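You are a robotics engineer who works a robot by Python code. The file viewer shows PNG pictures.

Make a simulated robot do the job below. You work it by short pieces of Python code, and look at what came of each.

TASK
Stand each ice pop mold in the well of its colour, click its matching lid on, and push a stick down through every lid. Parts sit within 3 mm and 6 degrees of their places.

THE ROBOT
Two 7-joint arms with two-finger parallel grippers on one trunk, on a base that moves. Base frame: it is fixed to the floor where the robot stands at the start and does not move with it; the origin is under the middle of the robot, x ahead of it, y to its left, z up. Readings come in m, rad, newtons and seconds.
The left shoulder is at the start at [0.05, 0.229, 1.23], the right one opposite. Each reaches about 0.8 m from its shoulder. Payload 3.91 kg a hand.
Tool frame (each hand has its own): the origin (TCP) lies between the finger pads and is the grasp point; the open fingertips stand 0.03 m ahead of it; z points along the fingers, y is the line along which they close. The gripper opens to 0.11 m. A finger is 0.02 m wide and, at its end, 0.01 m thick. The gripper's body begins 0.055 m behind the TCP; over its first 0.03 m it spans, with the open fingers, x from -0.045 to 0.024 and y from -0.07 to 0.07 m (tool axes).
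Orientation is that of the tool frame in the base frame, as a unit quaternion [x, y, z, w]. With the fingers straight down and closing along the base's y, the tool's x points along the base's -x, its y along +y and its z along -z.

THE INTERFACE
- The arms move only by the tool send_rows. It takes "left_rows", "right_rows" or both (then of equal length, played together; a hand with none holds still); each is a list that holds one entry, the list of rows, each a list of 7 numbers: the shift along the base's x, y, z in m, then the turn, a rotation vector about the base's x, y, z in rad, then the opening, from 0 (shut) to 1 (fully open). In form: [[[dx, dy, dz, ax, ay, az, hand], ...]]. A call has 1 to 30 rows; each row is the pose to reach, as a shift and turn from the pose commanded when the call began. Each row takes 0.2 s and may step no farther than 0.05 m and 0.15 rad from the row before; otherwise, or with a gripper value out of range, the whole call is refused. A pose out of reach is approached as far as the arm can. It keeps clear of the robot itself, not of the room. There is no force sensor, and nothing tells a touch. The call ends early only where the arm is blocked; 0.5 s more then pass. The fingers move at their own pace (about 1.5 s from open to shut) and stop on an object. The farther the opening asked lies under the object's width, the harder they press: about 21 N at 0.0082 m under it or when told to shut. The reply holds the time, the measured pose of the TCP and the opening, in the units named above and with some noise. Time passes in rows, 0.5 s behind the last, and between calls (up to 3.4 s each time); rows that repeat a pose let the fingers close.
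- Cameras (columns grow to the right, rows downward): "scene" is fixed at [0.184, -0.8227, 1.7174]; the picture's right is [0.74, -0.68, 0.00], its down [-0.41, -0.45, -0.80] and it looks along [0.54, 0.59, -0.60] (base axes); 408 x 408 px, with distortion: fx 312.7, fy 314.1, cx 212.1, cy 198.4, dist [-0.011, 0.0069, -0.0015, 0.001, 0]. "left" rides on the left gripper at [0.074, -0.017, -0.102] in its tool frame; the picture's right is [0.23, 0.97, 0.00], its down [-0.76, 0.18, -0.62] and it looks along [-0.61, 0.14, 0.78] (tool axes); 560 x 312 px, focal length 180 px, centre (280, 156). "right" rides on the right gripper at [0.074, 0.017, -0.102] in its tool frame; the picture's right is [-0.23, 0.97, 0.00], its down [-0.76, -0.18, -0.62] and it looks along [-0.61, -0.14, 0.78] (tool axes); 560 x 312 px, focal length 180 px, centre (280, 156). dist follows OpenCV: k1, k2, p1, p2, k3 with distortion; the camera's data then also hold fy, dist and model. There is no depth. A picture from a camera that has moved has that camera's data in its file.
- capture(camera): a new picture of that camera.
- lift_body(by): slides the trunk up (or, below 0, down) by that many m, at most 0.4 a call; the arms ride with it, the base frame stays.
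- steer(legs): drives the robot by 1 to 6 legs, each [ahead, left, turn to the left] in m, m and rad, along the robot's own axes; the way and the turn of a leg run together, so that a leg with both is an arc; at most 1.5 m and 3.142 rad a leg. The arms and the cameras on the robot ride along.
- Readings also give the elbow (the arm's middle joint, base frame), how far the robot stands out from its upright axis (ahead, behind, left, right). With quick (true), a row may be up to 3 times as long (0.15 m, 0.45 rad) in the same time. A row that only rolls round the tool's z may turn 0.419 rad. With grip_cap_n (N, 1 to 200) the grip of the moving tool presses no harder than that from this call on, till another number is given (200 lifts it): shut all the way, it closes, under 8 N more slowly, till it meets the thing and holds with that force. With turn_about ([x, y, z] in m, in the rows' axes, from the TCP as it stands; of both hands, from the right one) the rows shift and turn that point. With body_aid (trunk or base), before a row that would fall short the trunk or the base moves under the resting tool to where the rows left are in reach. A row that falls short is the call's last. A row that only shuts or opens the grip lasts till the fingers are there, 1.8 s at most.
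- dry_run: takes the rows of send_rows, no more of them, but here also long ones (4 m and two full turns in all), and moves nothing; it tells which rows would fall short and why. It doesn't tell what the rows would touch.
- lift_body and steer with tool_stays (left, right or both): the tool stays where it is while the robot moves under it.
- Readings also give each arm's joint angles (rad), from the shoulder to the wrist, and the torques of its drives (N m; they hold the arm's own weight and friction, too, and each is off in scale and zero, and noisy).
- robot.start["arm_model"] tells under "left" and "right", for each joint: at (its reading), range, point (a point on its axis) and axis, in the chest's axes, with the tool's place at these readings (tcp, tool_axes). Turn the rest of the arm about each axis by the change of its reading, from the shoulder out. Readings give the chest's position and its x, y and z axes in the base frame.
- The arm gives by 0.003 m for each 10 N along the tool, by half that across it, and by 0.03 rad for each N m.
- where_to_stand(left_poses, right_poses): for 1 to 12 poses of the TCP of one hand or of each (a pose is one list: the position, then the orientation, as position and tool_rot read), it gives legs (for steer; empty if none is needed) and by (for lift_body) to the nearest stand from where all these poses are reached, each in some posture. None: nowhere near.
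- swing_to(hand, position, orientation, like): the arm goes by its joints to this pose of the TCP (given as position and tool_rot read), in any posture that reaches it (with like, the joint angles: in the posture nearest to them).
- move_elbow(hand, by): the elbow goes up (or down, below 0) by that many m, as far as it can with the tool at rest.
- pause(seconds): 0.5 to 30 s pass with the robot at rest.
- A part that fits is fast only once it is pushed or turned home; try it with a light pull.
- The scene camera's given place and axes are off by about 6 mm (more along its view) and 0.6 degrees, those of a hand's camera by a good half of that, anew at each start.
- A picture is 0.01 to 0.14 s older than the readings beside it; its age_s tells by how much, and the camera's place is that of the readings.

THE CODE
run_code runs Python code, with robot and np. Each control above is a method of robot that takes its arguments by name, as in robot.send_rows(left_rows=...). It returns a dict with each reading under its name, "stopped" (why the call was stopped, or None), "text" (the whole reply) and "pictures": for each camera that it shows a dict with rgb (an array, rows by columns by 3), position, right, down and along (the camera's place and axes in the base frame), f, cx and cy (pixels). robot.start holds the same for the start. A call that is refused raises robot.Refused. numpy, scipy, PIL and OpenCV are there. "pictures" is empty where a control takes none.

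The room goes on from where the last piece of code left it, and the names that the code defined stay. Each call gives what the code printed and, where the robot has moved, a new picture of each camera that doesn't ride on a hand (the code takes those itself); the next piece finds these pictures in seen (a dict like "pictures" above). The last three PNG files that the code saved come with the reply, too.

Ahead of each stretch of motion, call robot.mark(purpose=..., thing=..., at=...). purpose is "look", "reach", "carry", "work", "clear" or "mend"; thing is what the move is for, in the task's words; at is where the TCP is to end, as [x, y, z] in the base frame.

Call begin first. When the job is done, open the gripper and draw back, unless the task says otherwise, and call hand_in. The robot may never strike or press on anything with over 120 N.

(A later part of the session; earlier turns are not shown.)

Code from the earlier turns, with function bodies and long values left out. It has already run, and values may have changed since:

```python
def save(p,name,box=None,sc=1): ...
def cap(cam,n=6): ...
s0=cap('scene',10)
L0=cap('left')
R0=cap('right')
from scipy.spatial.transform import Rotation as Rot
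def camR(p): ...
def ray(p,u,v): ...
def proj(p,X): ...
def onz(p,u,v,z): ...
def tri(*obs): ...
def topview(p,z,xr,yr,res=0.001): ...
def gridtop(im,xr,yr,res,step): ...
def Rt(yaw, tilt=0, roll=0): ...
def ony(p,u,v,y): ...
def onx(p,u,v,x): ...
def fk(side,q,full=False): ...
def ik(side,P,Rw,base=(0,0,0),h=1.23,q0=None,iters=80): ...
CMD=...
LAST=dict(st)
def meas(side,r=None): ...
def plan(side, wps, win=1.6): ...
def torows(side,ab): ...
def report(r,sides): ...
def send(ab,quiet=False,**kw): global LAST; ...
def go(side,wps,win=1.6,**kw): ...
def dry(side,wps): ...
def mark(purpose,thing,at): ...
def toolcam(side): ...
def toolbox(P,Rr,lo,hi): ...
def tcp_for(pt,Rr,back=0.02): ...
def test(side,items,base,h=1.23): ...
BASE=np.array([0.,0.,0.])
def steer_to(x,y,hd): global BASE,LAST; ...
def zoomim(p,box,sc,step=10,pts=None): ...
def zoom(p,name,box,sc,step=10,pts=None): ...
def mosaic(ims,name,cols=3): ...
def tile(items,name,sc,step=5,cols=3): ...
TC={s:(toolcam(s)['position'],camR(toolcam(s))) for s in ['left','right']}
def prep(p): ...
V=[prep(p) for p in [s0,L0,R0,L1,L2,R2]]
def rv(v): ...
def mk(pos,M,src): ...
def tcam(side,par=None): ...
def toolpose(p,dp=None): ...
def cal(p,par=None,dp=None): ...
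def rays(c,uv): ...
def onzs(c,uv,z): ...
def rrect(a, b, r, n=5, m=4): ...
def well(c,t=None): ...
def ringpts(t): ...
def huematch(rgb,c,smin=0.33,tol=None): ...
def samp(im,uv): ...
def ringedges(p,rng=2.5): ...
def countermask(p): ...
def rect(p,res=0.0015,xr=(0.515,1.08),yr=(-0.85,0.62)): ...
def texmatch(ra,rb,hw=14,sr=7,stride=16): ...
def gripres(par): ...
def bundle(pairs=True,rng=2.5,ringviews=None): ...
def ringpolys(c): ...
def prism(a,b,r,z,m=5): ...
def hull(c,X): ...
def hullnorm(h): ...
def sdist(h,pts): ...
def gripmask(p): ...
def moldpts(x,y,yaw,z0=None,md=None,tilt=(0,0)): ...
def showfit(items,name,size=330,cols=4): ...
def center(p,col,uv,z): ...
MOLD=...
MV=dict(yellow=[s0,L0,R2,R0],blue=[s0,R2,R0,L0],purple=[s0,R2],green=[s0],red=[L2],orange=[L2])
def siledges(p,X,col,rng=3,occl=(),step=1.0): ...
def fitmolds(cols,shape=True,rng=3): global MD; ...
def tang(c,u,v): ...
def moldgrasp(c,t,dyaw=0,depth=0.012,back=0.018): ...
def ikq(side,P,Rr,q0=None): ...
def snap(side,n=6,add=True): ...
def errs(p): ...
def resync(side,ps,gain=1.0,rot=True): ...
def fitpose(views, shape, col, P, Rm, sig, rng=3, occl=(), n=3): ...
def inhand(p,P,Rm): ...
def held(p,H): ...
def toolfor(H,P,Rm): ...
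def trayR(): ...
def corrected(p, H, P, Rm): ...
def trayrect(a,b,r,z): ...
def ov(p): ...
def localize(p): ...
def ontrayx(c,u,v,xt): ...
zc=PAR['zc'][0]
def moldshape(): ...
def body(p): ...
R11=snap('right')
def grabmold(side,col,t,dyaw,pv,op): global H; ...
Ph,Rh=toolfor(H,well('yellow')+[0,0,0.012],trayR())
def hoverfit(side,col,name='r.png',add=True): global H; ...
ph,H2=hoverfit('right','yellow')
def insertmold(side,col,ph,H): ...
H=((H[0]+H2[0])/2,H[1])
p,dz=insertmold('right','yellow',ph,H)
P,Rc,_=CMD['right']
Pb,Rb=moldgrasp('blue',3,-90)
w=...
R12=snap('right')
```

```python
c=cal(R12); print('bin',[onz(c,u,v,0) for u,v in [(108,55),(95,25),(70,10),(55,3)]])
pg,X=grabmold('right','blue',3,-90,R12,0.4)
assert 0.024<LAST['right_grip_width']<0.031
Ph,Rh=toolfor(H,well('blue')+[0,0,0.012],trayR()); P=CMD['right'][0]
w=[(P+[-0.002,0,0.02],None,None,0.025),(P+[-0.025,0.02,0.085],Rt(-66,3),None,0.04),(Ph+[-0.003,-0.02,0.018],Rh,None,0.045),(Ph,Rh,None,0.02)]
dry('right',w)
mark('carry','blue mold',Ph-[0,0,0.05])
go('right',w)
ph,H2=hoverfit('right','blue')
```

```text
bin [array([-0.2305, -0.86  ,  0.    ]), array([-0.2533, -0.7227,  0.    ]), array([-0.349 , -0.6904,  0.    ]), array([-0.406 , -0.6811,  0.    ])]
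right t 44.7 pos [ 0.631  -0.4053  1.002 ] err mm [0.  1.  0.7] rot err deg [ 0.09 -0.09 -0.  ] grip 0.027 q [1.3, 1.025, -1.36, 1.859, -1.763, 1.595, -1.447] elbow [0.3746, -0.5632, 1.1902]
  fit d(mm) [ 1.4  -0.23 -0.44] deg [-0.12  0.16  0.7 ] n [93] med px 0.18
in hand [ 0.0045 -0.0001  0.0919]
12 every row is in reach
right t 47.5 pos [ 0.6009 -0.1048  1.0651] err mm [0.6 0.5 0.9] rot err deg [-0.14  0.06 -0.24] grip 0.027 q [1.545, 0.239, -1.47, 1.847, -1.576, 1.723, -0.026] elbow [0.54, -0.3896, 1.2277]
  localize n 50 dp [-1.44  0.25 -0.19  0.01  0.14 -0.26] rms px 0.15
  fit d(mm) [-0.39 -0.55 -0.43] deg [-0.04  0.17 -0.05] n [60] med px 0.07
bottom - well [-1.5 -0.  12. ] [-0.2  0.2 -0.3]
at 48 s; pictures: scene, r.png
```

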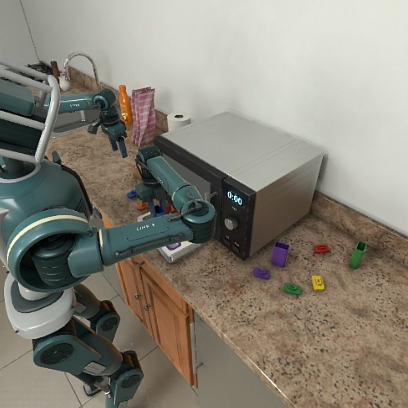

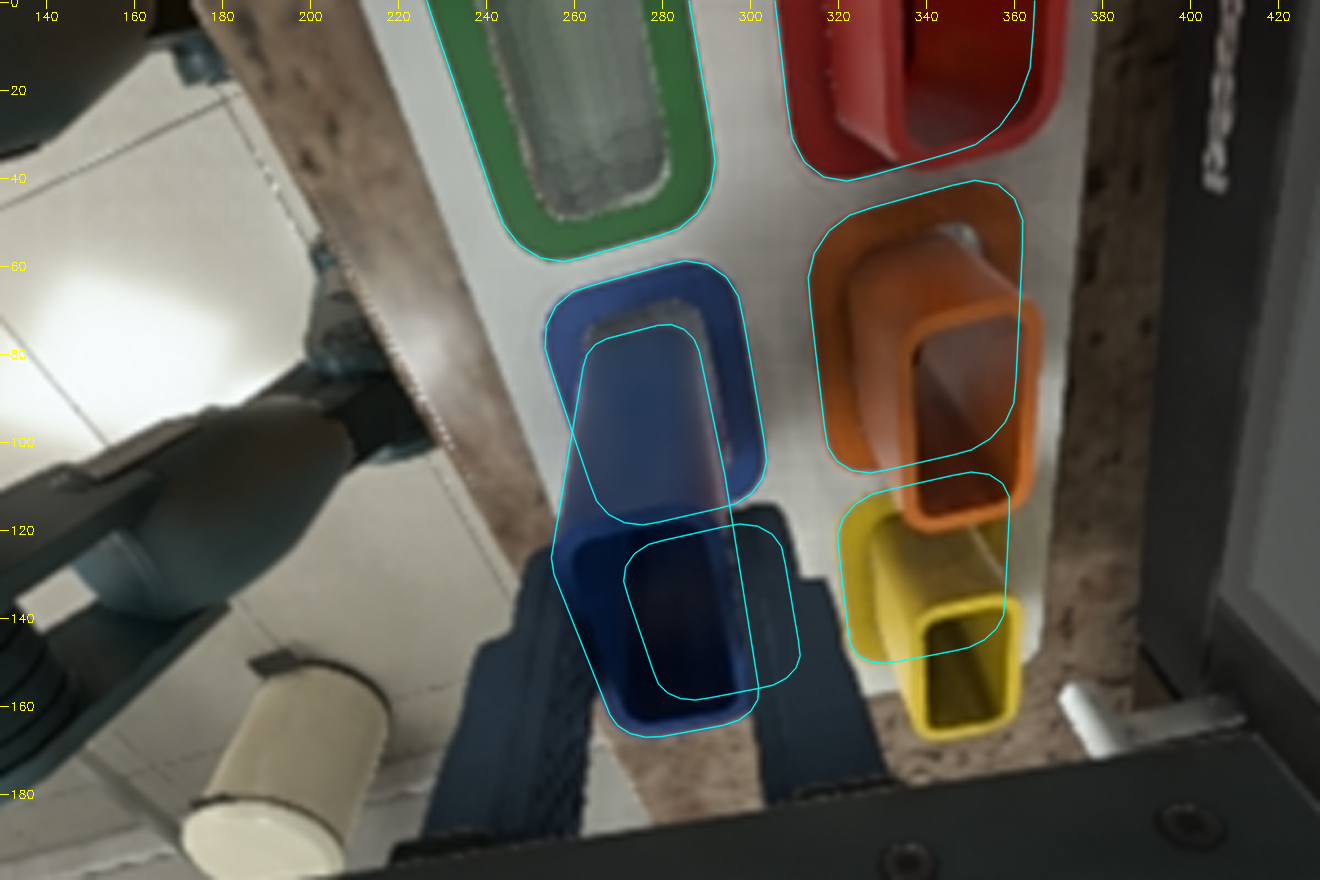

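```python
H=((H[0]+H2[0])/2,H[1])
p,dz=insertmold('right','blue',ph,H); V.append(p)
zoom(ph,'l.png',(0,0,300,230),4,20); zoom(p,'l2.png',(0,0,300,230),4,20)
R13=ph
```

```text
right t 49.0 pos [ 0.6012 -0.1064  1.0144] err mm [-0.3 -0.4  1.9] rot err deg [ 0.04 -0.33  0.17] grip 0.027 q [1.461, 0.255, -1.548, 1.85, -1.684, 1.641, -0.049] elbow [0.5357, -0.3926, 1.1968]
  localize n 51 dp [-0.09 -0.05 -0.02 -0.54  0.02 -0.67] rms px 0.19
bottom - well [  1.2  -1.4 -38.4]
at 49 s; pictures: scene, r.png, l.png, l2.png
```

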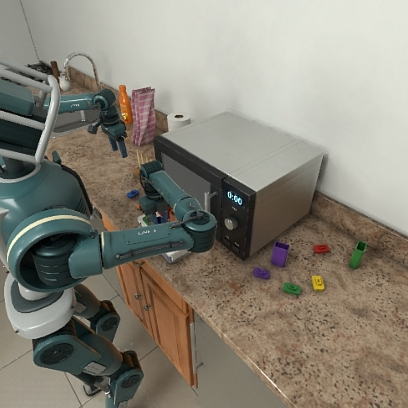

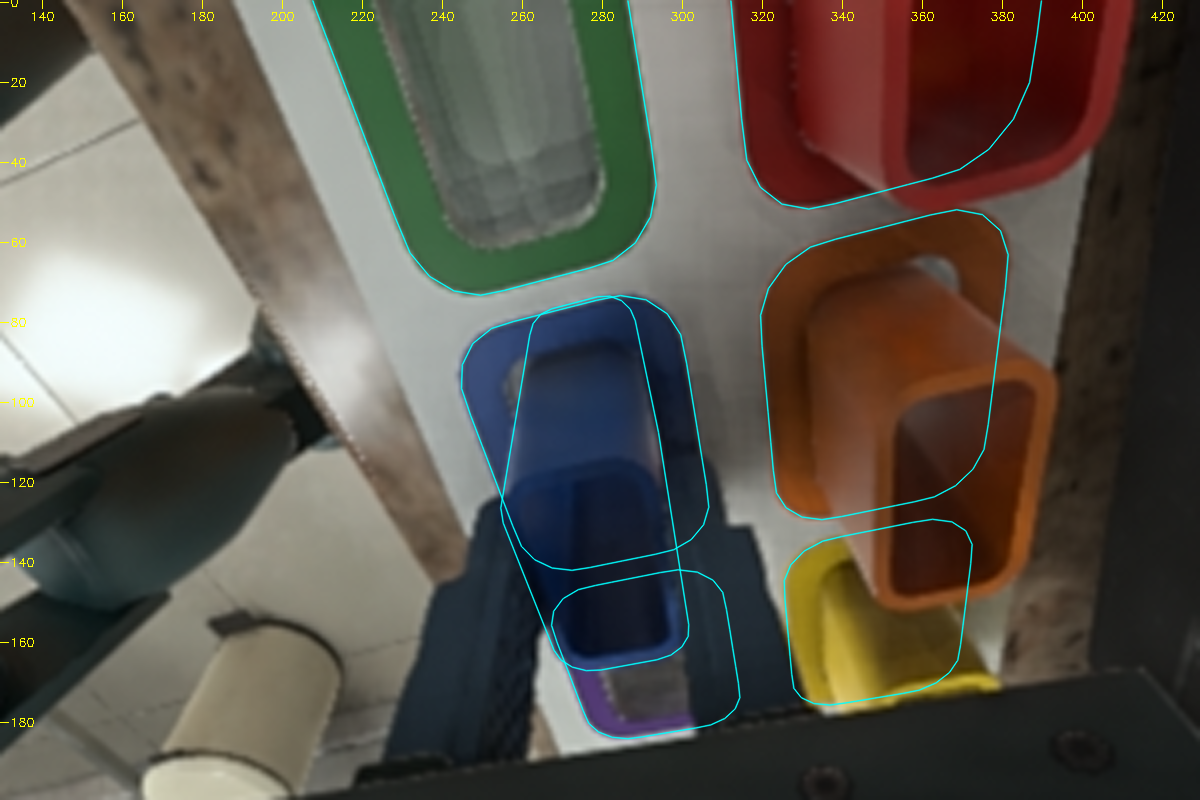

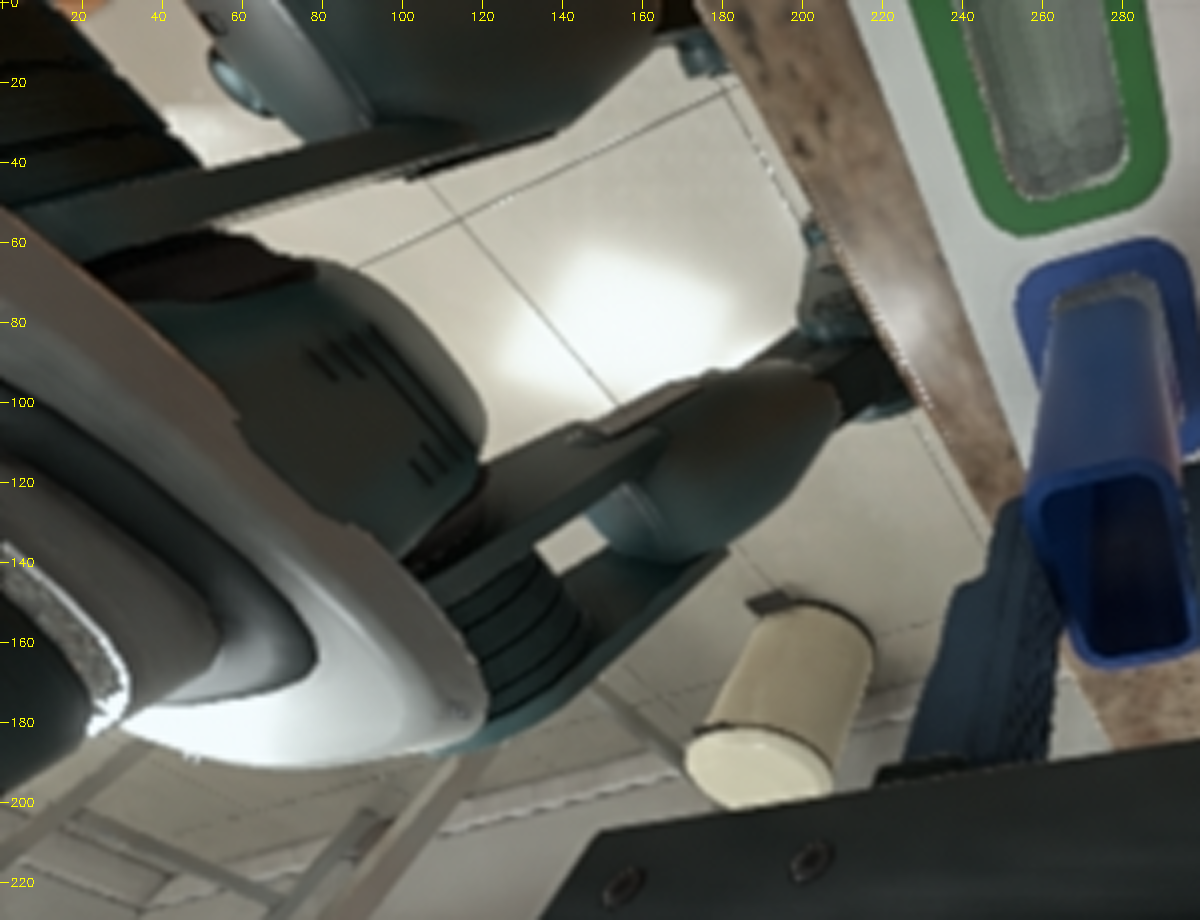

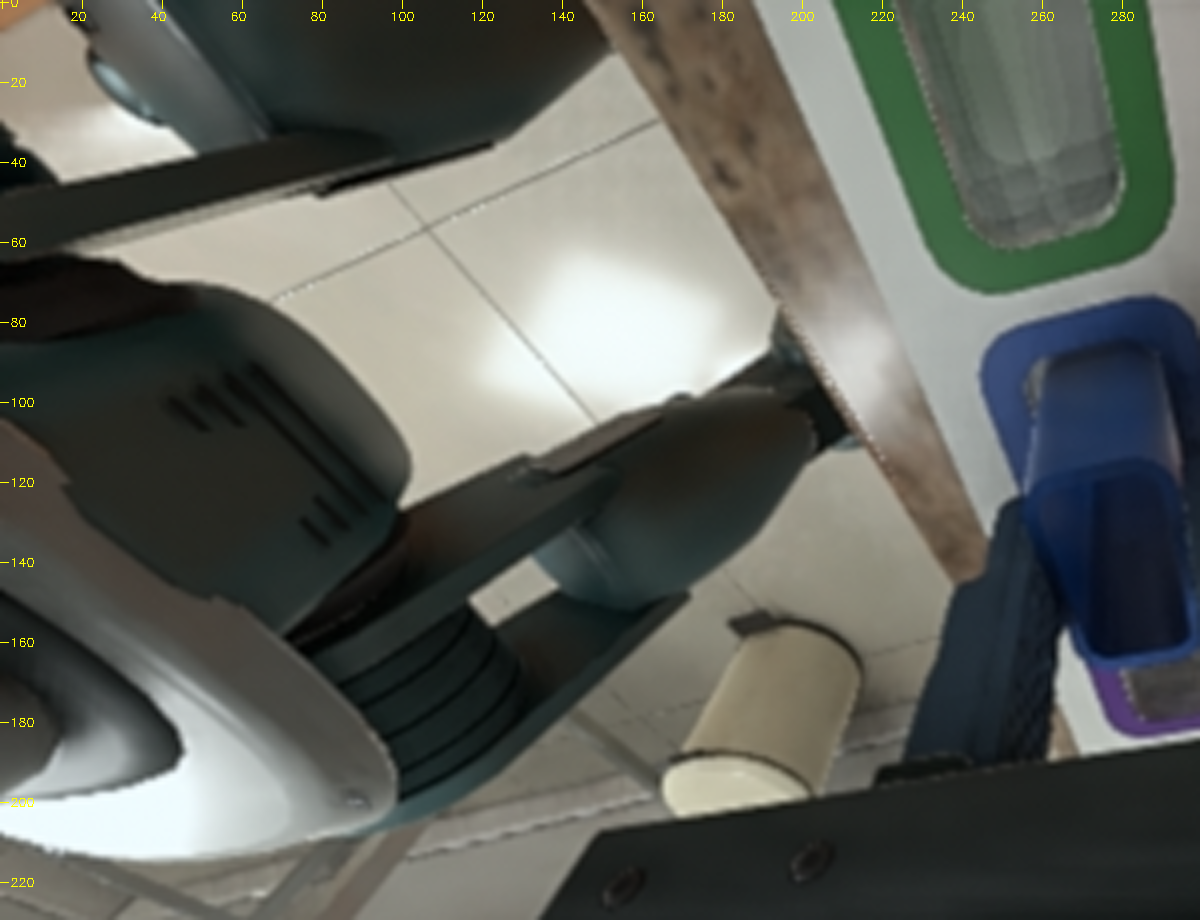

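```python
b=bundle('new')
c0,cl0,cr0=cal(s0),cal(L0),cal(R0)
print('dw handle',tri((c0,192.5,323),(cl0,55,47),(cr0,226,122)),tri((c0,194.5,372),(cl0,140,34),(cr0,243,86)))
sN=cap('scene'); sN['side']='scene'; zoom(sN,'s.png',(0,250,210,408),5,10)
LID={}
for n,uv,yw in [('purple',(261,272),22),('green',(291.5,287.5),25),('yellow',(317.5,282),-55),('red',(321,248),62),('blue',(132.5,193),95),('orange',(143,205),90)]:
    LID[n]=[*onz(c0,*uv,zc+0.008)[:2],np.radians(yw)]; print(n,LID[n])
RI=[('pm',(0.83,-0.455,.983),25,15),('gm',(1.02,-0.629,.983),-78,15),('gmup',(1.0,-0.62,1.07),-78,15),('gm25',(1.02,-0.629,.983),-78,25),('gmw',(1.02,-0.629,.983),12,25),
('gw',(0.607,-0.034,1.05),-5,15),('gww',(0.607,-0.034,1.05),85,25),('yw',(0.66,-0.183,1.01),-5,15),('pw',(0.594,-0.177,.99),-5,15),('rw',(0.673,-0.04,1.04),-5,0),('rw',(0.673,-0.04,1.04),-5,15),
('rl',(*LID['red'][:2],.915),-118,0),('yl',(*LID['yellow'][:2],.915),-55,15),('gl',(*LID['green'][:2],.915),25,15),('pl',(*LID['purple'][:2],.915),22,15)]
for b_ in [(0.235,-0.385,np.radians(45))]:
    print(b_); test('right',RI,b_)
```

```text
left [-3.8 -2.   0.9  3.8  0.6 -2.9] +- [0.2 0.2 0.5 0.6 0.9 0.7]
right [ 2.   1.  -2.   2.7 -6.3 -1.7] +- [0.2 0.2 0.5 0.6 1.  0.8]
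scene [ 0.  -5.6  6.1 -3.7 -2.2  0.9] +- [2.3 1.9 2.6 2.  2.7 1.2]
zc [909.6] +- [0.5]
tray [ 633.7 -108.4  959.9  -90.2   65.8   71.8   24.8   32.8   13.6] +- [0.3 0.2 0.5 0.8 0.1 0.1 0.1 0.1 0.1]
gf [ 22.1 -63.7  25.6  46.7  21.3  56.3 -73.8   9.8  28.8] +- [0.5 0.6 0.2 0.4 0.5 0.6 0.6 0.2 0.6]
dw handle (array([ 0.5102, -0.384 ,  0.8113]), array([0.0009, 0.0018, 0.0013])) (array([ 0.509 , -0.3839,  0.4762]), array([0.0023, 0.0031, 0.0052]))
purple [np.float64(0.7528787201868132), np.float64(-0.4475349874324543), np.float64(0.3839724354387525)]
green [np.float64(0.7764245891061078), np.float64(-0.5510607623471355), np.float64(0.4363323129985824)]
yellow [np.float64(0.8543576069573573), np.float64(-0.593976179788977), np.float64(-0.9599310885968813)]
red [np.float64(0.9914230137348619), np.float64(-0.5206175653881031), np.float64(1.0821041362364843)]
blue [np.float64(0.6702713710891472), np.float64(0.21089309402844236), np.float64(1.6580627893946132)]
orange [np.float64(0.6586652493645846), np.float64(0.10887599152406591), np.float64(1.5707963267948966)]
(0.235, -0.385, np.float64(0.7853981633974483))
   pm err 0.0000 [ 1.09  1.69 -1.28  2.04 -1.79  1.19 -2.37] elbow [ 0.64 -0.74  1.24]
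   gm err 0.0002 [ 1.27  1.26 -1.26  0.76 -1.91  1.54 -1.5 ] elbow [ 0.71 -0.64  1.2 ]
   gmup err 0.0001 [ 1.45  1.34 -1.23  0.95 -1.99  1.78 -1.45] elbow [ 0.71 -0.66  1.23]
   gm25 err 0.0001 [ 1.28  1.24 -1.34  0.84 -2.04  1.56 -1.38] elbow [ 0.72 -0.63  1.2 ]
   gmw err 0.0000 [ 1.2   1.64 -1.43  1.23 -1.54  0.93 -2.96] elbow [ 0.65 -0.73  1.23]
   gw err 0.0001 [ 1.53  0.13 -1.43  1.37 -1.87  1.82 -1.07] elbow [ 0.67 -0.31  1.22]
   gww err 0.0000 [ 1.34  0.44 -1.26  1.74 -1.97  1.44 -2.6 ] elbow [ 0.71 -0.39  1.17]
   yw err 0.0002 [ 1.38  0.64 -1.4   1.95 -1.92  1.82 -1.02] elbow [ 0.73 -0.45  1.18]
   pw err 0.0001 [ 1.35  0.51 -1.47  2.02 -1.93  1.84 -0.8 ] elbow [ 0.72 -0.41  1.17]
   rw err 0.0000 [ 1.47  0.25 -1.33  1.18 -1.74  1.73 -1.37] elbow [ 0.69 -0.34  1.2 ]
   rw err 0.0000 [ 1.49  0.21 -1.41  1.29 -1.93  1.78 -1.25] elbow [ 0.68 -0.33  1.21]
   rl err 0.0001 [ 1.14  1.21 -1.29  0.88 -1.61  1.38 -0.64] elbow [ 0.72 -0.63  1.18]
   yl err 0.0000 [ 1.08  1.72 -1.51  1.81 -1.87  1.22 -1.2 ] elbow [ 0.63 -0.75  1.24]
   gl err 0.0000 [ 1.01  1.96 -1.6   2.17 -1.92  0.79 -2.42] elbow [ 0.58 -0.78  1.28]
   pl err 0.0000 [ 0.93  1.67 -1.41  2.26 -2.1   1.05 -1.97] elbow [ 0.65 -0.74  1.24]
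at 49 s; pictures: s.png
```

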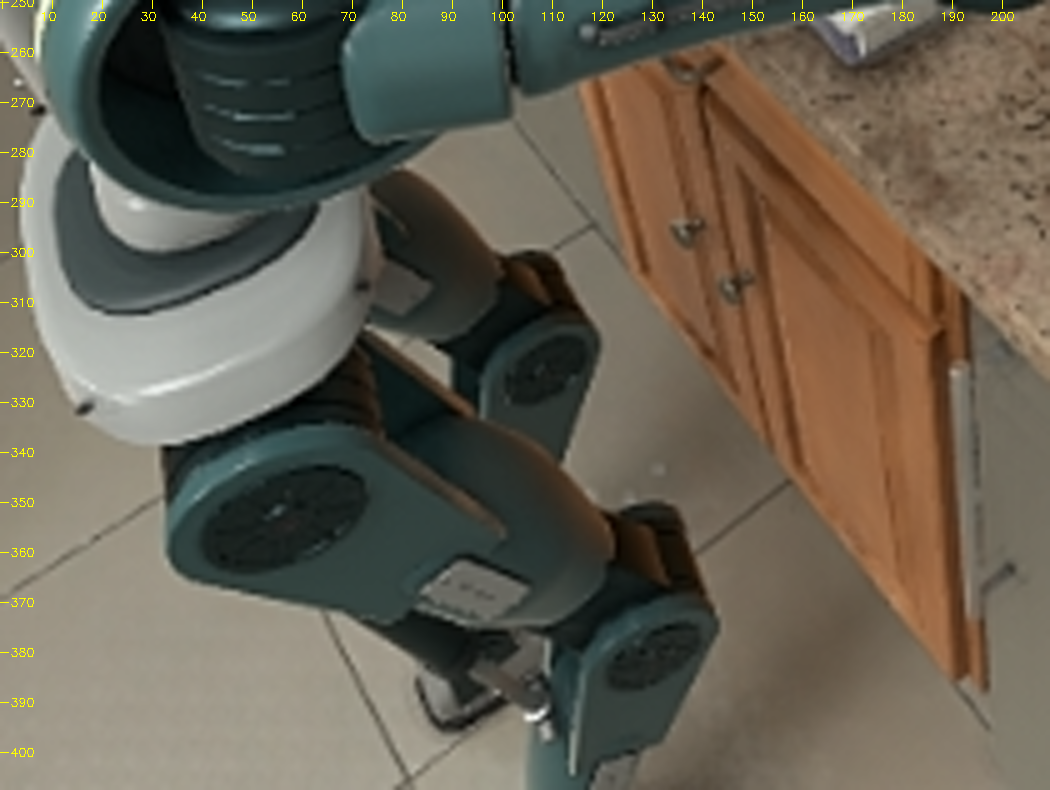

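```python
def inbody(c,B):
    Z=rv([0,0,-B[2]]); d=dict(c); d['position']=Z@(c['position']-[B[0],B[1],0])
    for k in ['right','down','along']: d[k]=Z@c[k]
    return d
cb=inbody(c0,BASE)
kn=tri((c0,71,406),(cb,130,380)); print(kn,tri((c0,45,348),(cb,109,323)))
cr=inbody(cal(R13),BASE); print('knee outer',tri((cb,143,374),(cr,228,101)), 'hip',tri((cb,56,354),(cr,152,168)),'pelvis',tri((cb,16,331),(cr,112,177)))
for hd in [30,35,40,45]:
    Z=rv([0,0,np.radians(hd)]); print(hd,(Z@[0.165,-0.19,0])[:2],(Z@[0.05,-0.229,0])[:2])
for b_ in [(0.235,-0.40,np.radians(38))]:
    print(b_); test('right',RI,b_)
```

```text
(array([ 0.1063, -0.1512,  0.4226]), array([0.001, 0.001])) (array([0.1151, 0.1085, 0.4553]), array([0.0022, 0.0022]))
knee outer (array([ 0.1464, -0.1879,  0.4923]), array([0.0079, 0.0079])) hip (array([-0.0342, -0.1871,  0.8283]), array([0.0263, 0.0263])) pelvis (array([-0.0867, -0.137 ,  0.9042]), array([0.0477, 0.0477]))
30 [ 0.2379 -0.082 ] [ 0.1578 -0.1733]
35 [ 0.2441 -0.061 ] [ 0.1723 -0.1589]
40 [ 0.2485 -0.0395] [ 0.1855 -0.1433]
45 [ 0.251  -0.0177] [ 0.1973 -0.1266]
(0.235, -0.4, np.float64(0.6632251157578453))
   pm err 0.0000 [ 1.11  1.41 -1.2   1.95 -1.86  1.32 -2.35] elbow [ 0.65 -0.75  1.21]
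   gm err 0.0001 [ 1.36  0.98 -1.26  0.59 -2.01  1.56 -1.53] elbow [ 0.71 -0.63  1.2 ]
   gmup err 0.0001 [ 1.51  1.08 -1.25  0.82 -2.04  1.78 -1.45] elbow [ 0.71 -0.66  1.23]
   gm25 err 0.0001 [ 1.35  0.97 -1.31  0.67 -2.14  1.58 -1.42] elbow [ 0.71 -0.63  1.19]
   gmw err 0.0000 [ 1.14  1.41 -1.25  1.17 -1.69  1.03 -2.9 ] elbow [ 0.65 -0.75  1.21]
   gw err 0.0000 [ 1.55 -0.1  -1.46  1.12 -1.88  1.76 -1.21] elbow [ 0.62 -0.32  1.23]
   gww err 0.0000 [ 1.38  0.23 -1.29  1.54 -1.96  1.4  -2.7 ] elbow [ 0.68 -0.4   1.18]
   yw err 0.0002 [ 1.41  0.42 -1.43  1.77 -1.94  1.79 -1.1 ] elbow [ 0.71 -0.46  1.19]
   pw err 0.0001 [ 1.38  0.32 -1.49  1.85 -1.94  1.81 -0.9 ] elbow [ 0.7  -0.43  1.18]
   rw err 0.0002 [ 1.51 -0.03 -1.36  0.86 -1.76  1.69 -1.52] elbow [ 0.64 -0.34  1.22]
   rw err 0.0001 [ 1.52 -0.04 -1.44  1.01 -1.94  1.71 -1.38] elbow [ 0.64 -0.33  1.22]
   rl err 0.0000 [ 1.22  0.94 -1.24  0.71 -1.74  1.44 -0.67] elbow [ 0.71 -0.62  1.17]
   yl err 0.0000 [ 1.07  1.49 -1.39  1.74 -1.92  1.35 -1.18] elbow [ 0.64 -0.77  1.21]
   gl err 0.0000 [ 0.95  1.73 -1.42  2.12 -1.95  0.93 -2.37] elbow [ 0.59 -0.81  1.25]
   pl err 0.0000 [ 0.96  1.42 -1.33  2.18 -2.1   1.21 -2.01] elbow [ 0.65 -0.75  1.2 ]
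at 49 s; pictures: none, as the robot has not moved
```

```python
P,Rc,_=CMD['right']
mark('clear','blue mold',P+[0,0,0.055])
send({'right':[(P+[0,0,0.0015],Rc,0.38)]},quiet=True)
Pb=body([0.33,-0.355,1.12]); Rb=Rt(np.degrees(BASE[2])-15,15)
w=[(P+[0,0,0.05],Rc,0.38,0.03),([0.575,-0.2,1.11],Rt(-75,6),0.5,0.045),(Pb,Rb,0.64,0.045)]
dry('right',w)
mark('reach','purple mold',moldgrasp('purple',15)[0])
go('right',w,quiet=True)
r=steer_to(0.225,-0.40,40)
R14=snap('right')
zoom(R14,'r.png',(0,0,560,312),2.4,20,[hull(cal(R14),moldpts(*MOLD[c])) for c in ['purple','green']])
```

```text
13 every row is in reach
t: 71.1
left_position: [0.3059, 0.1023, 1.1487]
left_tool_rot: [-0.403, 0.914, 0.018, 0.041]
left_grip_width: 0.0627
left_joint angles: [2.192, 1.34, -1.873, 2.142, -1.361, 1.702, -2.176]
left_joint torques: [7.08, -4.51, 5.12, -1.34, -0.02, 0.16, -0.05]
left_elbow: [-0.0012, 0.1137, 1.2802]
right_position: [0.7025, -0.4601, 1.1229]
right_tool_rot: [-0.196, 0.972, 0.027, 0.128]
right_grip_width: 0.0702
right_joint angles: [1.682, 1.588, -1.374, 2.361, -1.578, 1.653, -2.117]
right_joint torques: [6.07, -1.79, 5.62, -0.89, -0.19, -0.17, -0.04]
right_elbow: [0.6058, -0.7689, 1.2366]
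trunk travel left (down, up): [-0.451, 0.052]
robot x, y, heading: [0.2214, -0.3801, 0.66]
stands out: [0.402, 0.295, 0.592, 0.602]
chest position: [0.2241, -0.3811, 1.2319]
chest axes: [[0.7897, 0.6134, 0.0], [-0.6134, 0.7897, 0.0], [0.0, 0.0, 1.0]]
stopped in leg 1: the robot was blocked; the commanded pose is now the measured one
left t 71.1 pos [0.3059 0.1023 1.1487] err mm [-0.1  1.9 -1.3] rot err deg [ 0.09 -0.1  -0.25] grip 0.0627 q [2.192, 1.34, -1.873, 2.142, -1.361, 1.702, -2.176] elbow [-0.0012, 0.1137, 1.2802]
right t 71.1 pos [ 0.7025 -0.4601  1.1229] err mm [ 0.  -1.1  2.9] rot err deg [ 0.13  0.02 -0.02] grip 0.0702 q [1.682, 1.588, -1.374, 2.361, -1.578, 1.653, -2.117] elbow [0.6058, -0.7689, 1.2366]
STOPPED stopped in leg 1: the robot was blocked; the commanded pose is now the measured one
at 71 s; pictures: scene, r.png
```

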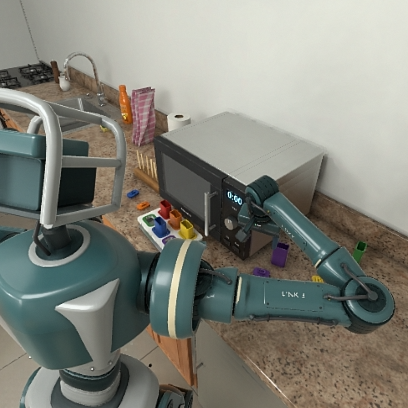

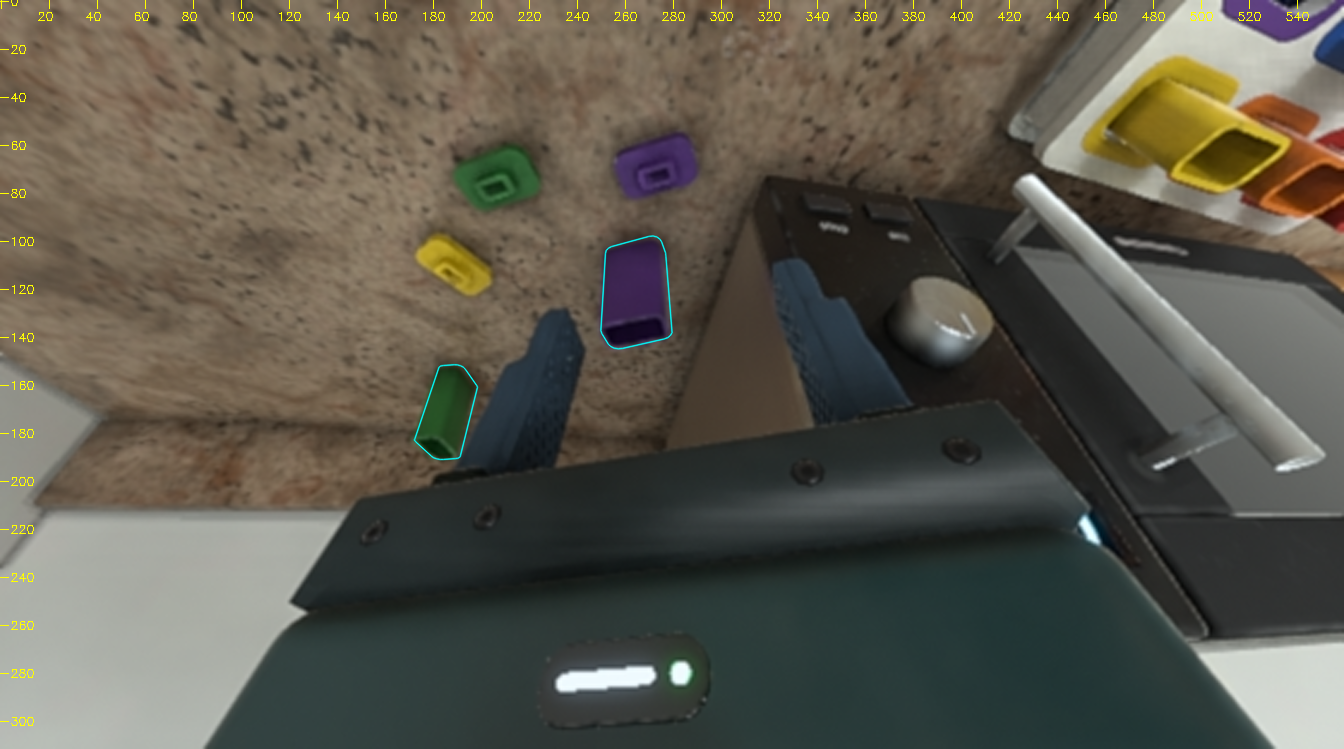

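```python
for s in CMD: CMD[s]=[*meas(s),CMD[s][2]]
R14['cmd']=list(CMD['right'])
b=bundle('new')
MV['purple']=[R14,s0]; MV['green']=[R14,s0]
for it in range(3): ED,m=fitmolds(['purple','green'],False,2)
for c in ['purple','green']: print(c,np.round(MOLD[c][:2],4),np.degrees(MOLD[c][2]))
c=cal(R14); print('mw side',onz(c,314,85,zc+.012),onz(c,278,185,zc+.012), 'corner',onz(c,319,73.5,zc+.012))
Pp,Rp=moldgrasp('purple',15)
w=[(Pp+[-0.025,-0.01,0.085],Rp,0.62,0.04),(Pp+[0,0,0.05],Rp,0.62,0.025)]
Pg,Rg=moldgrasp('green',30)
print(robot.dry_run(right_rows=torows('right',[(Pp,Rp,.5),(np.array([0.8,-0.55,1.1]),Rt(-40,20),.5),(Pg+[0,0,0.05],Rg,.5),(Pg,Rg,.5)]))['text'])
mark('reach','purple mold',Pp)
go('right',w)
R15=snap('right'); resync('right',[R14,R15]); b=bundle('new')
MV['purple']=[R15,R14]
for it in range(3): ED,m=fitmolds(['purple'],False,2)
print(MOLD['purple'],errs(R15))
zoom(R15,'r.png',(0,0,560,312),2.4,20,[hull(cal(R15),moldpts(*MOLD[c])) for c in ['purple','green']])
zoom(R14,'r2.png',(165,45,300,130),10,10)
```

```text
left [-3.8 -2.   0.9  3.7  0.7 -3.1] +- [0.2 0.2 0.5 0.6 0.9 0.7]
right [ 2.   1.  -2.1  2.6 -5.8 -2. ] +- [0.2 0.2 0.5 0.6 0.8 0.7]
scene [-0.2 -4.7  6.5 -4.7 -2.4  0.7] +- [1.6 1.7 1.9 1.7 1.8 1.1]
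zc [909.6] +- [0.5]
tray [ 633.7 -108.4  960.   -90.    65.8   71.8   24.8   32.8   13.6] +- [0.3 0.2 0.5 0.8 0.1 0.1 0.1 0.1 0.1]
gf [ 22.1 -63.7  25.6  46.7  21.3  56.4 -73.8   9.8  28.8] +- [0.5 0.6 0.2 0.4 0.5 0.6 0.6 0.2 0.6]
purple [ 0.8315 -0.4562] 19.143253417655046
green [ 1.0201 -0.631 ] -77.89880831574311
mw side [ 0.7653 -0.3764  0.9219] [ 1.136  -0.3767  0.9219] corner [ 0.7442 -0.375   0.9219]
every row is in reach
right t 72.9 pos [ 0.8274 -0.4585  1.0494] err mm [ 0.3 -0.8 -0.6] rot err deg [ 0.08 -0.26  0.03] grip 0.0683 q [1.496, 1.452, -1.482, 1.923, -1.765, 1.403, -2.332] elbow [0.6392, -0.737, 1.2286]
left [-3.8 -2.   0.9  3.7  0.7 -3.1] +- [0.2 0.2 0.5 0.6 0.9 0.7]
right [ 2.   1.  -2.1  2.7 -5.7 -1.9] +- [0.2 0.2 0.5 0.5 0.8 0.7]
scene [-0.3 -4.1  7.2 -5.3 -2.1  0.3] +- [1.4 1.6 1.6 1.5 1.4 1. ]
zc [909.6] +- [0.5]
tray [ 633.7 -108.4  960.   -90.    65.8   71.8   24.8   32.8   13.6] +- [0.3 0.2 0.5 0.8 0.1 0.1 0.  0.  0.1]
gf [ 22.1 -63.7  25.7  46.8  21.2  56.4 -73.8   9.8  28.8] +- [0.4 0.6 0.2 0.4 0.5 0.5 0.6 0.2 0.6]
[np.float64(0.8307295723578941), np.float64(-0.4563439376098329), np.float64(0.40213969744063455)] (array([ 0.0002, -0.0002,  0.0004]), array([ 0.0007, -0.0018,  0.0009]))
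at 73 s; pictures: scene, r.png, r2.png
```

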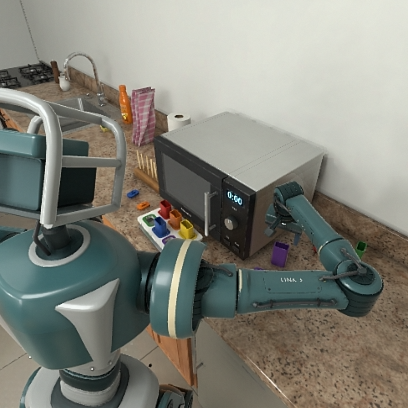

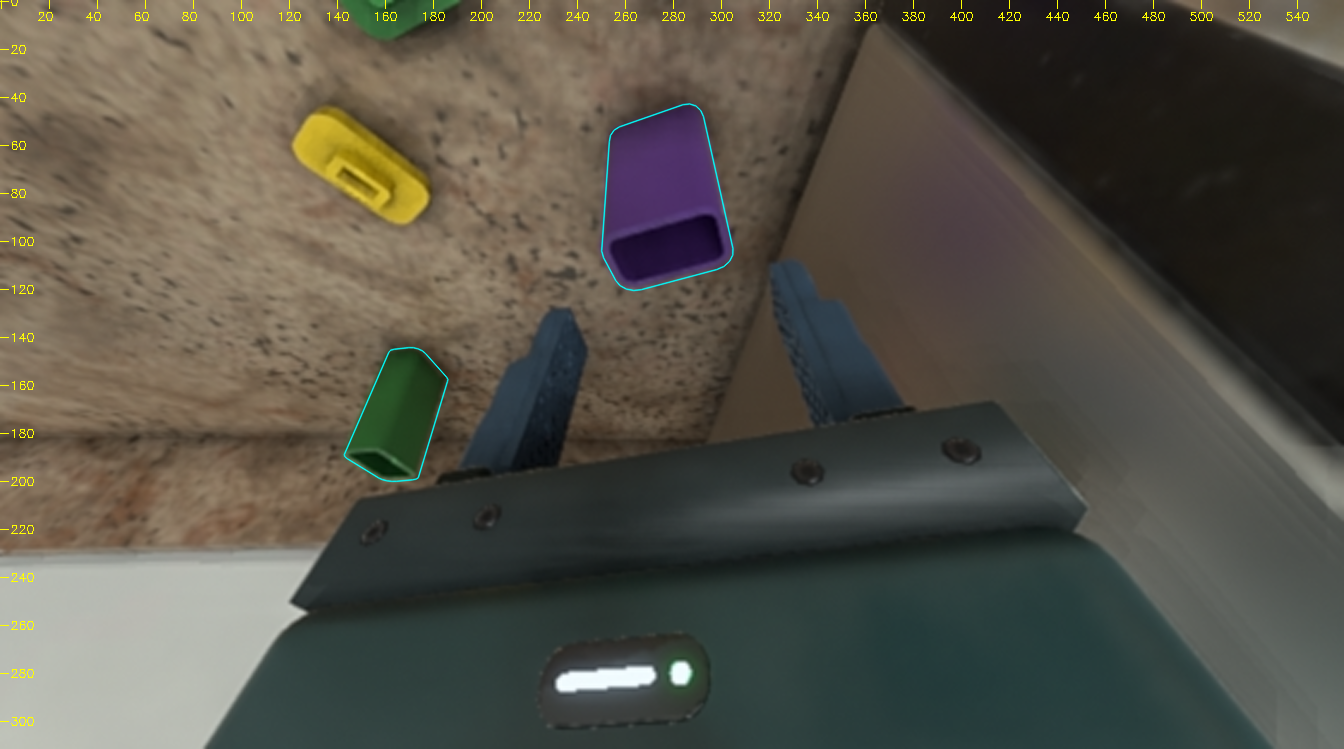

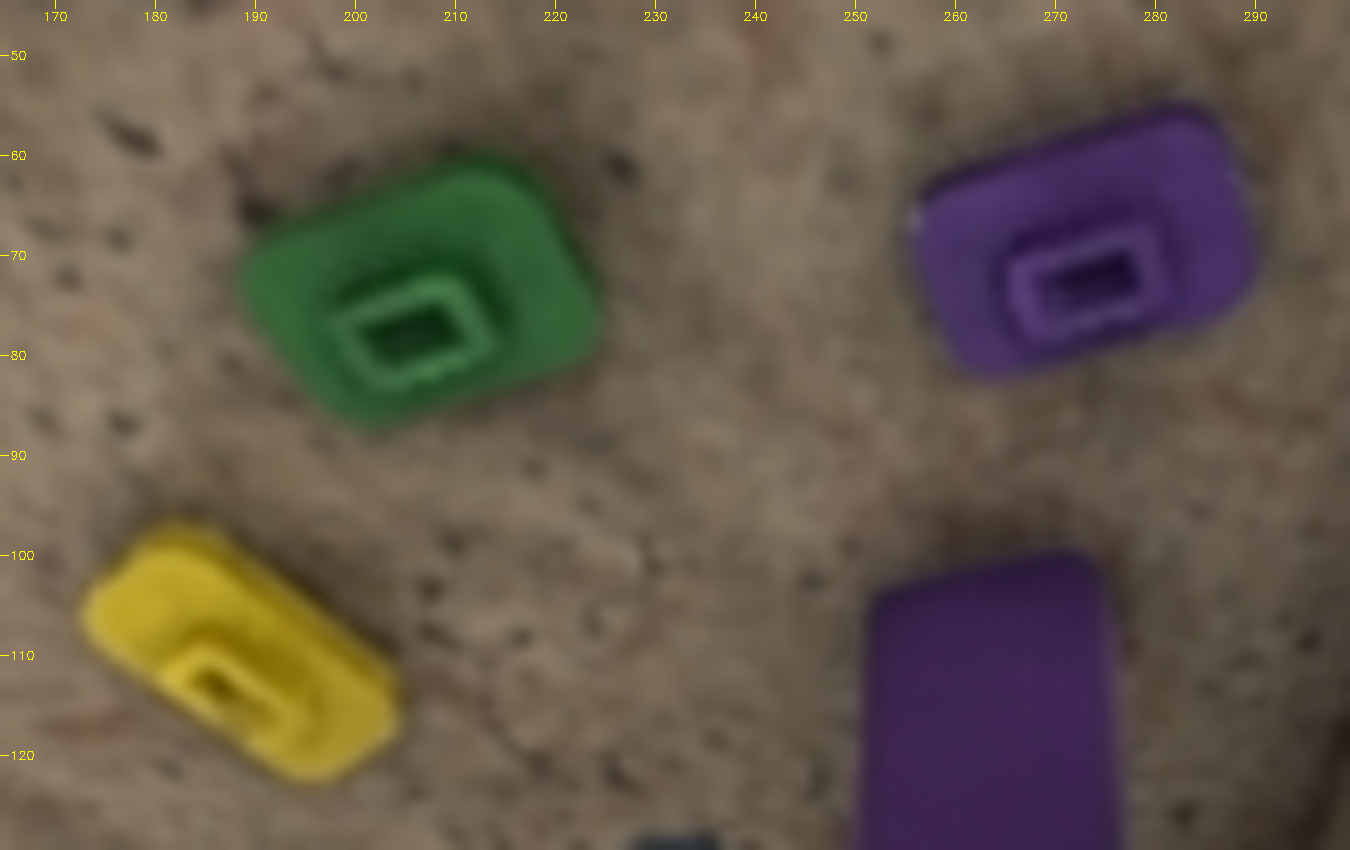

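```python
pg,X=grabmold('right','purple',15,0,R15,0.58)
assert 0.044<LAST['right_grip_width']<0.051
Ph,Rh=toolfor(H,well('purple')+[0,0,0.012],trayR()); P=CMD['right'][0]
w=[(P+[-0.003,-0.002,0.02],None,None,0.025),([0.775,-0.475,1.065],Rt(18,15),None,0.045),([0.69,-0.455,1.08],Rt(8,15),None,0.045),([0.645,-0.36,1.083],Rh,None,0.045),(Ph+[0.002,-0.02,0.018],Rh,None,0.045),(Ph,Rh,None,0.02)]
dry('right',w)
mark('carry','purple mold',Ph-[0,0,0.05])
go('right',w)
ph,H2=hoverfit('right','purple')
```

```text
right t 75.4 pos [ 0.8265 -0.4581  0.9989] err mm [ 0.2 -0.  -0.8] rot err deg [ 0.05 -0.11 -0.24] grip 0.0472 q [1.393, 1.45, -1.536, 1.915, -1.822, 1.251, -2.372] elbow [0.6346, -0.7361, 1.2255]
  fit d(mm) [ 0.93 -0.08 -1.25] deg [-0.02 -0.26  0.04] n [183] med px 0.2
in hand [0.0181 0.0001 0.0877]
14 every row is in reach
right t 78.7 pos [ 0.5887 -0.177   1.0621] err mm [-0.9 -0.5  0.7] rot err deg [-0.16  0.2  -0.05] grip 0.0472 q [1.618, 0.389, -1.573, 1.909, -1.719, 1.74, -0.88] elbow [0.7001, -0.429, 1.2447]
  localize n 107 dp [-0.06  0.35 -0.12  0.35 -0.11 -0.91] rms px 0.2
  fit d(mm) [ 0.19 -0.26 -0.24] deg [-0.02  0.34 -0.06] n [158] med px 0.14
bottom - well [ 0.1 -0.  12. ] [-0.1  0.4 -0.2]
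at 79 s; pictures: scene, r.png
```

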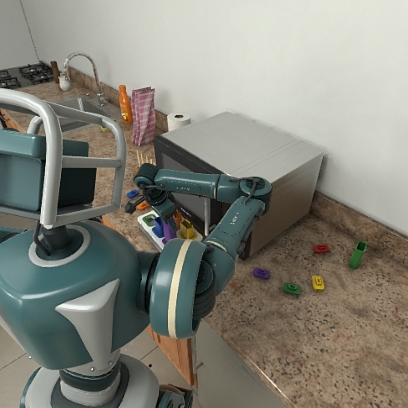

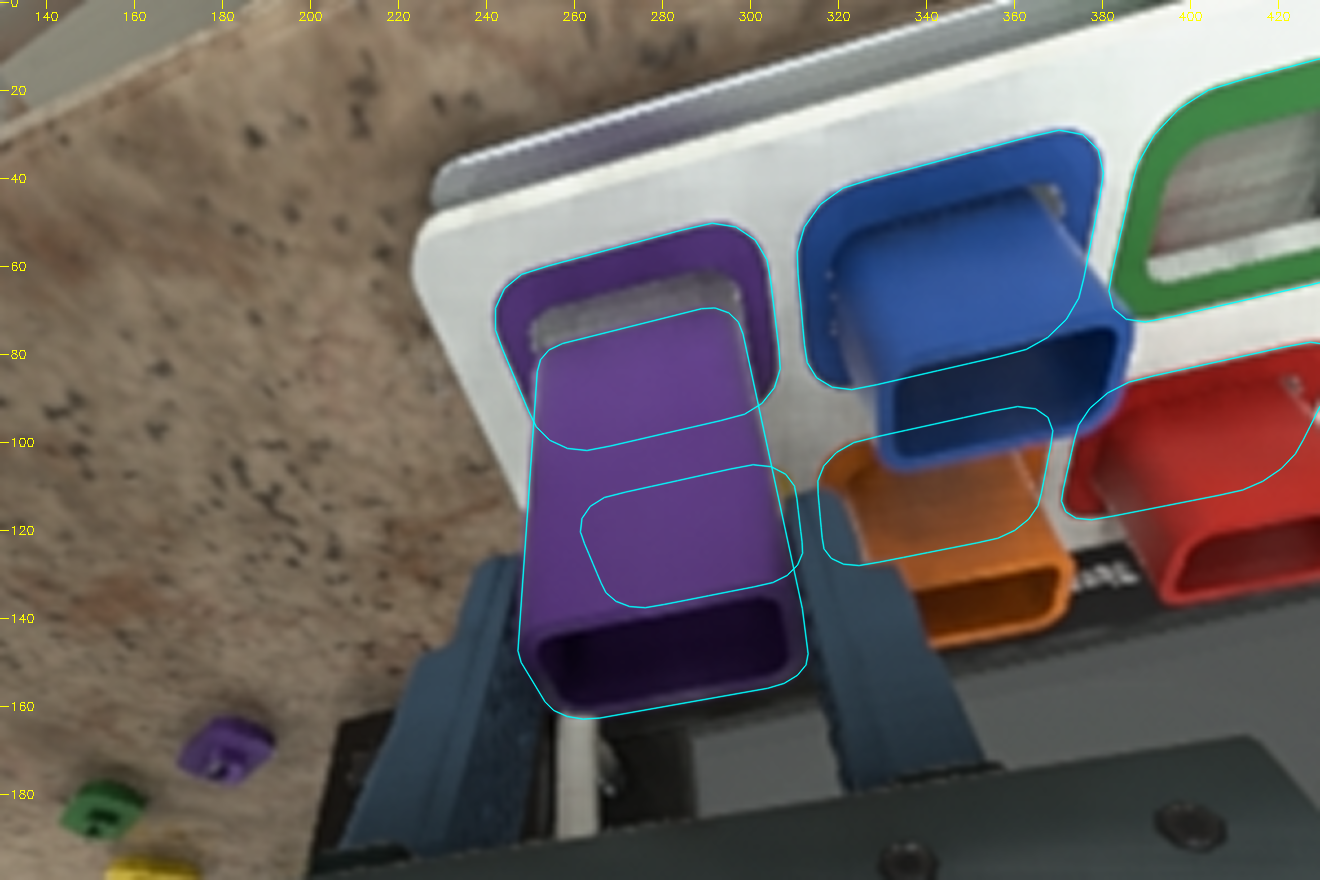

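```python
def boxd(P,lo,hi): return np.linalg.norm(np.maximum(0,np.maximum(np.array(lo)-P,P-np.array(hi))),axis=-1)
def armclear(side,q,B=None,h=None):
    B=BASE if B is None else B; p,T,pts,axs=fk(side,q,True); Z=rv([0,0,B[2]]); o=np.array([B[0],B[1],h or LAST['chest position'][2]])
    pts=pts@Z.T+o; axs=axs@Z.T; p=Z@p+o; T=Z@T; t=np.linspace(0,1,15)[:,None]
    def d(P): return float(min(boxd(P,(0.744,-0.377,0.9),(1.15,0.108,1.197)).min(),boxd(P,(0.692,-0.247,0.96),(0.745,-0.231,1.157)).min()))
    cam=p+T@(TC[side][0]-0.016*TC[side][1][:,2])
    hs=p+np.array([[x,y,z] for x in (-.024,.024) for y in np.linspace(-.056,.056,9) for z in (-.055,-.11)]+[[-.045,y,z] for y in (-.03,0,.03) for z in (-.07,-.11)])@T.T
    return dict(elbow=round(d(pts[3]+(t-.5)*.07*axs[3])-.052,3),fore=round(d(pts[3]+t*(pts[5]-pts[3]))-.045,3),wrist=round(d(pts[5]+t*0.07*T[:,2])-.052,3),cam=round(d(cam[None])-.026,3),housing=round(d(hs),3))
print(armclear('right',LAST['right_joint angles']))
q=ikq('right',CMD['right'][0]-[0,0,.052],CMD['right'][1]); print(armclear('right',q))
H=((H[0]+H2[0])/2,H[1])
p,dz=insertmold('right','purple',ph,H); V.append(p); print(armclear('right',LAST['right_joint angles']))
```

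```text
{'elbow': 0.018, 'fore': 0.038, 'wrist': 0.094, 'cam': 0.2, 'housing': 0.083}
   ik 0.0001 [ 1.53  0.39 -1.65  1.9  -1.83  1.66 -0.87] [ 0.697 -0.428  1.217]
{'elbow': 0.019, 'fore': 0.025, 'wrist': 0.093, 'cam': 0.2, 'housing': 0.083}
right t 80.2 pos [ 0.5884 -0.1761  1.0108] err mm [-1.1  0.7  1. ] rot err deg [-0.22  0.04  0.15] grip 0.0472 q [1.534, 0.387, -1.649, 1.909, -1.833, 1.665, -0.869] elbow [0.6962, -0.4291, 1.2143]
  localize n 78 dp [ 0.15 -0.39 -0.06 -0.01 -0.24 -0.1 ] rms px 0.14
bottom - well [ -0.   -0.1 -38.9]
{'elbow': 0.019, 'fore': 0.025, 'wrist': 0.093, 'cam': 0.2, 'housing': 0.083}
at 80 s; pictures: scene, r.png
```

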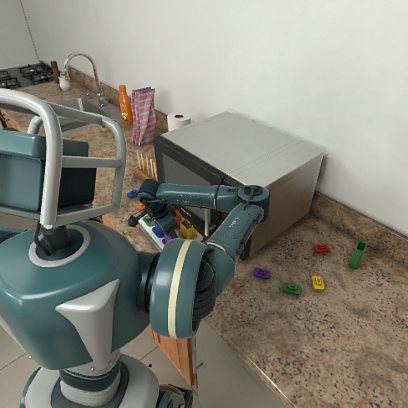

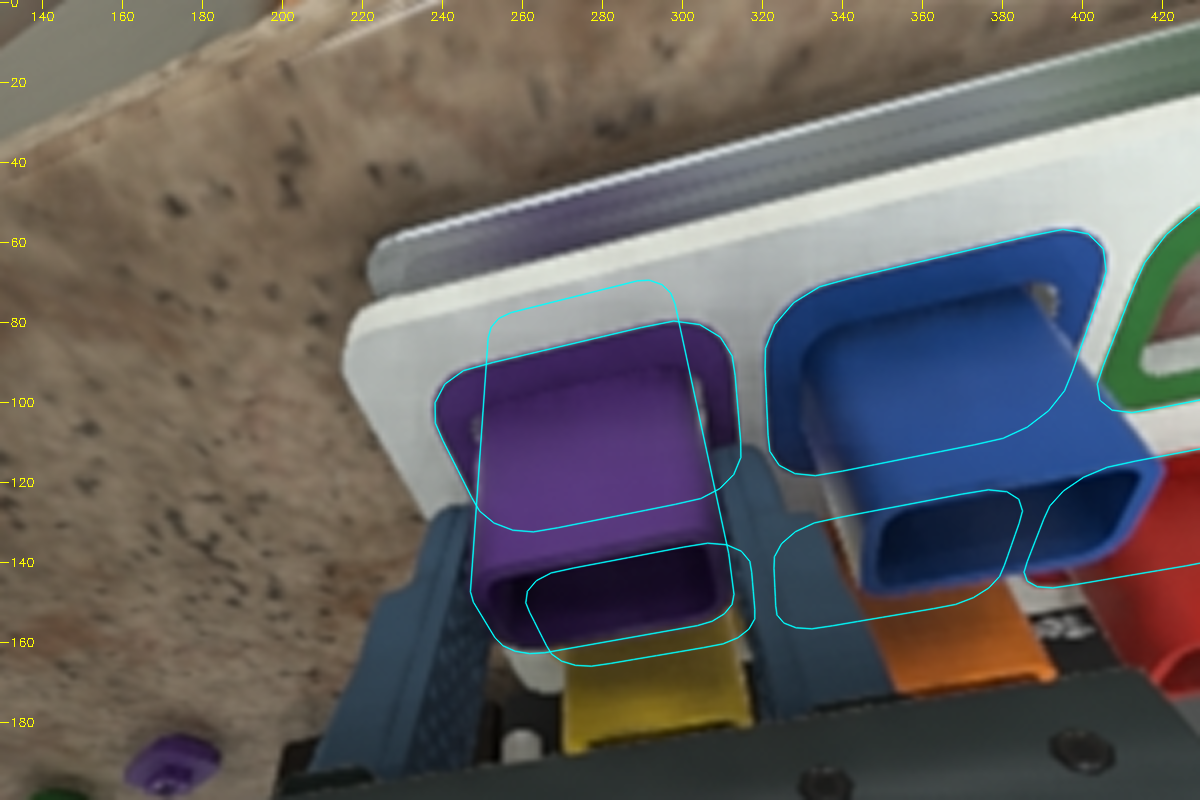

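```python
def check(side,wps):
    ab=plan(side,wps); q=np.array(LAST[side+'_joint angles']); mn={}; em=0; qs=[]
    for p,Rr,g in ab:
        q,e,el=ik(side,p,Rr,BASE,LAST['chest position'][2],q); em=max(em,e); qs.append(q)
        for k,v in armclear(side,q).items(): mn[k]=min(mn.get(k,9),v)
    print('rows',len(ab),'ik err',round(em,4),mn); dry(side,wps)
    return mn
P,Rc,_=CMD['right']; Pg,Rg=moldgrasp('green',30)
w=[(P+[0,0,0.05],Rc,0.57,0.03),([0.635,-0.33,1.09],Rt(-8,15),0.62,0.045),([0.72,-0.48,1.09],Rt(-20,17),None,0.045),([0.88,-0.58,1.09],Rt(-55,25),None,0.045),(Pg+[-0.015,0.008,0.075],Rg,None,0.045),(Pg+[-0.003,0.008,0.05],Rg,None,0.025)]
mn=check('right',w); assert min(mn.values())>0.005
mark('clear','purple mold',P+[0,0,0.05])
send({'right':[(P+[0,0,0.001],Rc,0.57)]},quiet=True)
mark('reach','green mold',Pg)
go('right',w)
R16=snap('right'); b=bundle('new')
MV['green']=[R16,R15]
for it in range(3): ED,m=fitmolds(['green'],False,2)
print(MOLD['green'],errs(R16))
zoom(R16,'r.png',(0,0,560,312),2.4,20,[hull(cal(R16),moldpts(*MOLD[c])) for c in ['green']])
```

```text
rows 20 ik err 0.0002 {'elbow': 0.019, 'fore': 0.026, 'wrist': 0.044, 'cam': 0.043, 'housing': 0.027}
20 every row is in reach
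right t 85.5 pos [ 1.016  -0.6132  1.0469] err mm [ 0.8  1.  -1.3] rot err deg [0.14 0.28 0.18] grip 0.0676 q [1.548, 0.955, -1.618, 0.632, -2.042, 1.592, -1.443] elbow [0.7088, -0.6007, 1.2246]
left [-3.8 -1.9  0.7  3.9  0.7 -3.1] +- [0.2 0.2 0.5 0.6 0.9 0.6]
right [ 2.   0.8 -2.3  2.5 -5.8 -2. ] +- [0.2 0.2 0.5 0.4 0.6 0.6]
scene [-0.8 -4.5  7.7 -5.6 -2.5  0.2] +- [1.1 1.3 1.3 1.2 1.2 0.9]
zc [909.5] +- [0.5]
tray [ 633.7 -108.4  960.   -89.8   65.9   71.9   24.8   32.8   13.6] +- [0.2 0.2 0.5 0.7 0.1 0.1 0.  0.  0.1]
gf [ 22.4 -64.1  25.5  46.4  21.6  56.  -74.2   9.8  28.5] +- [0.4 0.6 0.2 0.4 0.5 0.5 0.6 0.2 0.6]
[np.float64(1.0202112031563455), np.float64(-0.6323906178055732), np.float64(-1.4235237758984012)] (array([ 0.0003,  0.0007, -0.0009]), array([0.0027, 0.0035, 0.0038]))
at 86 s; pictures: scene, r.png
```

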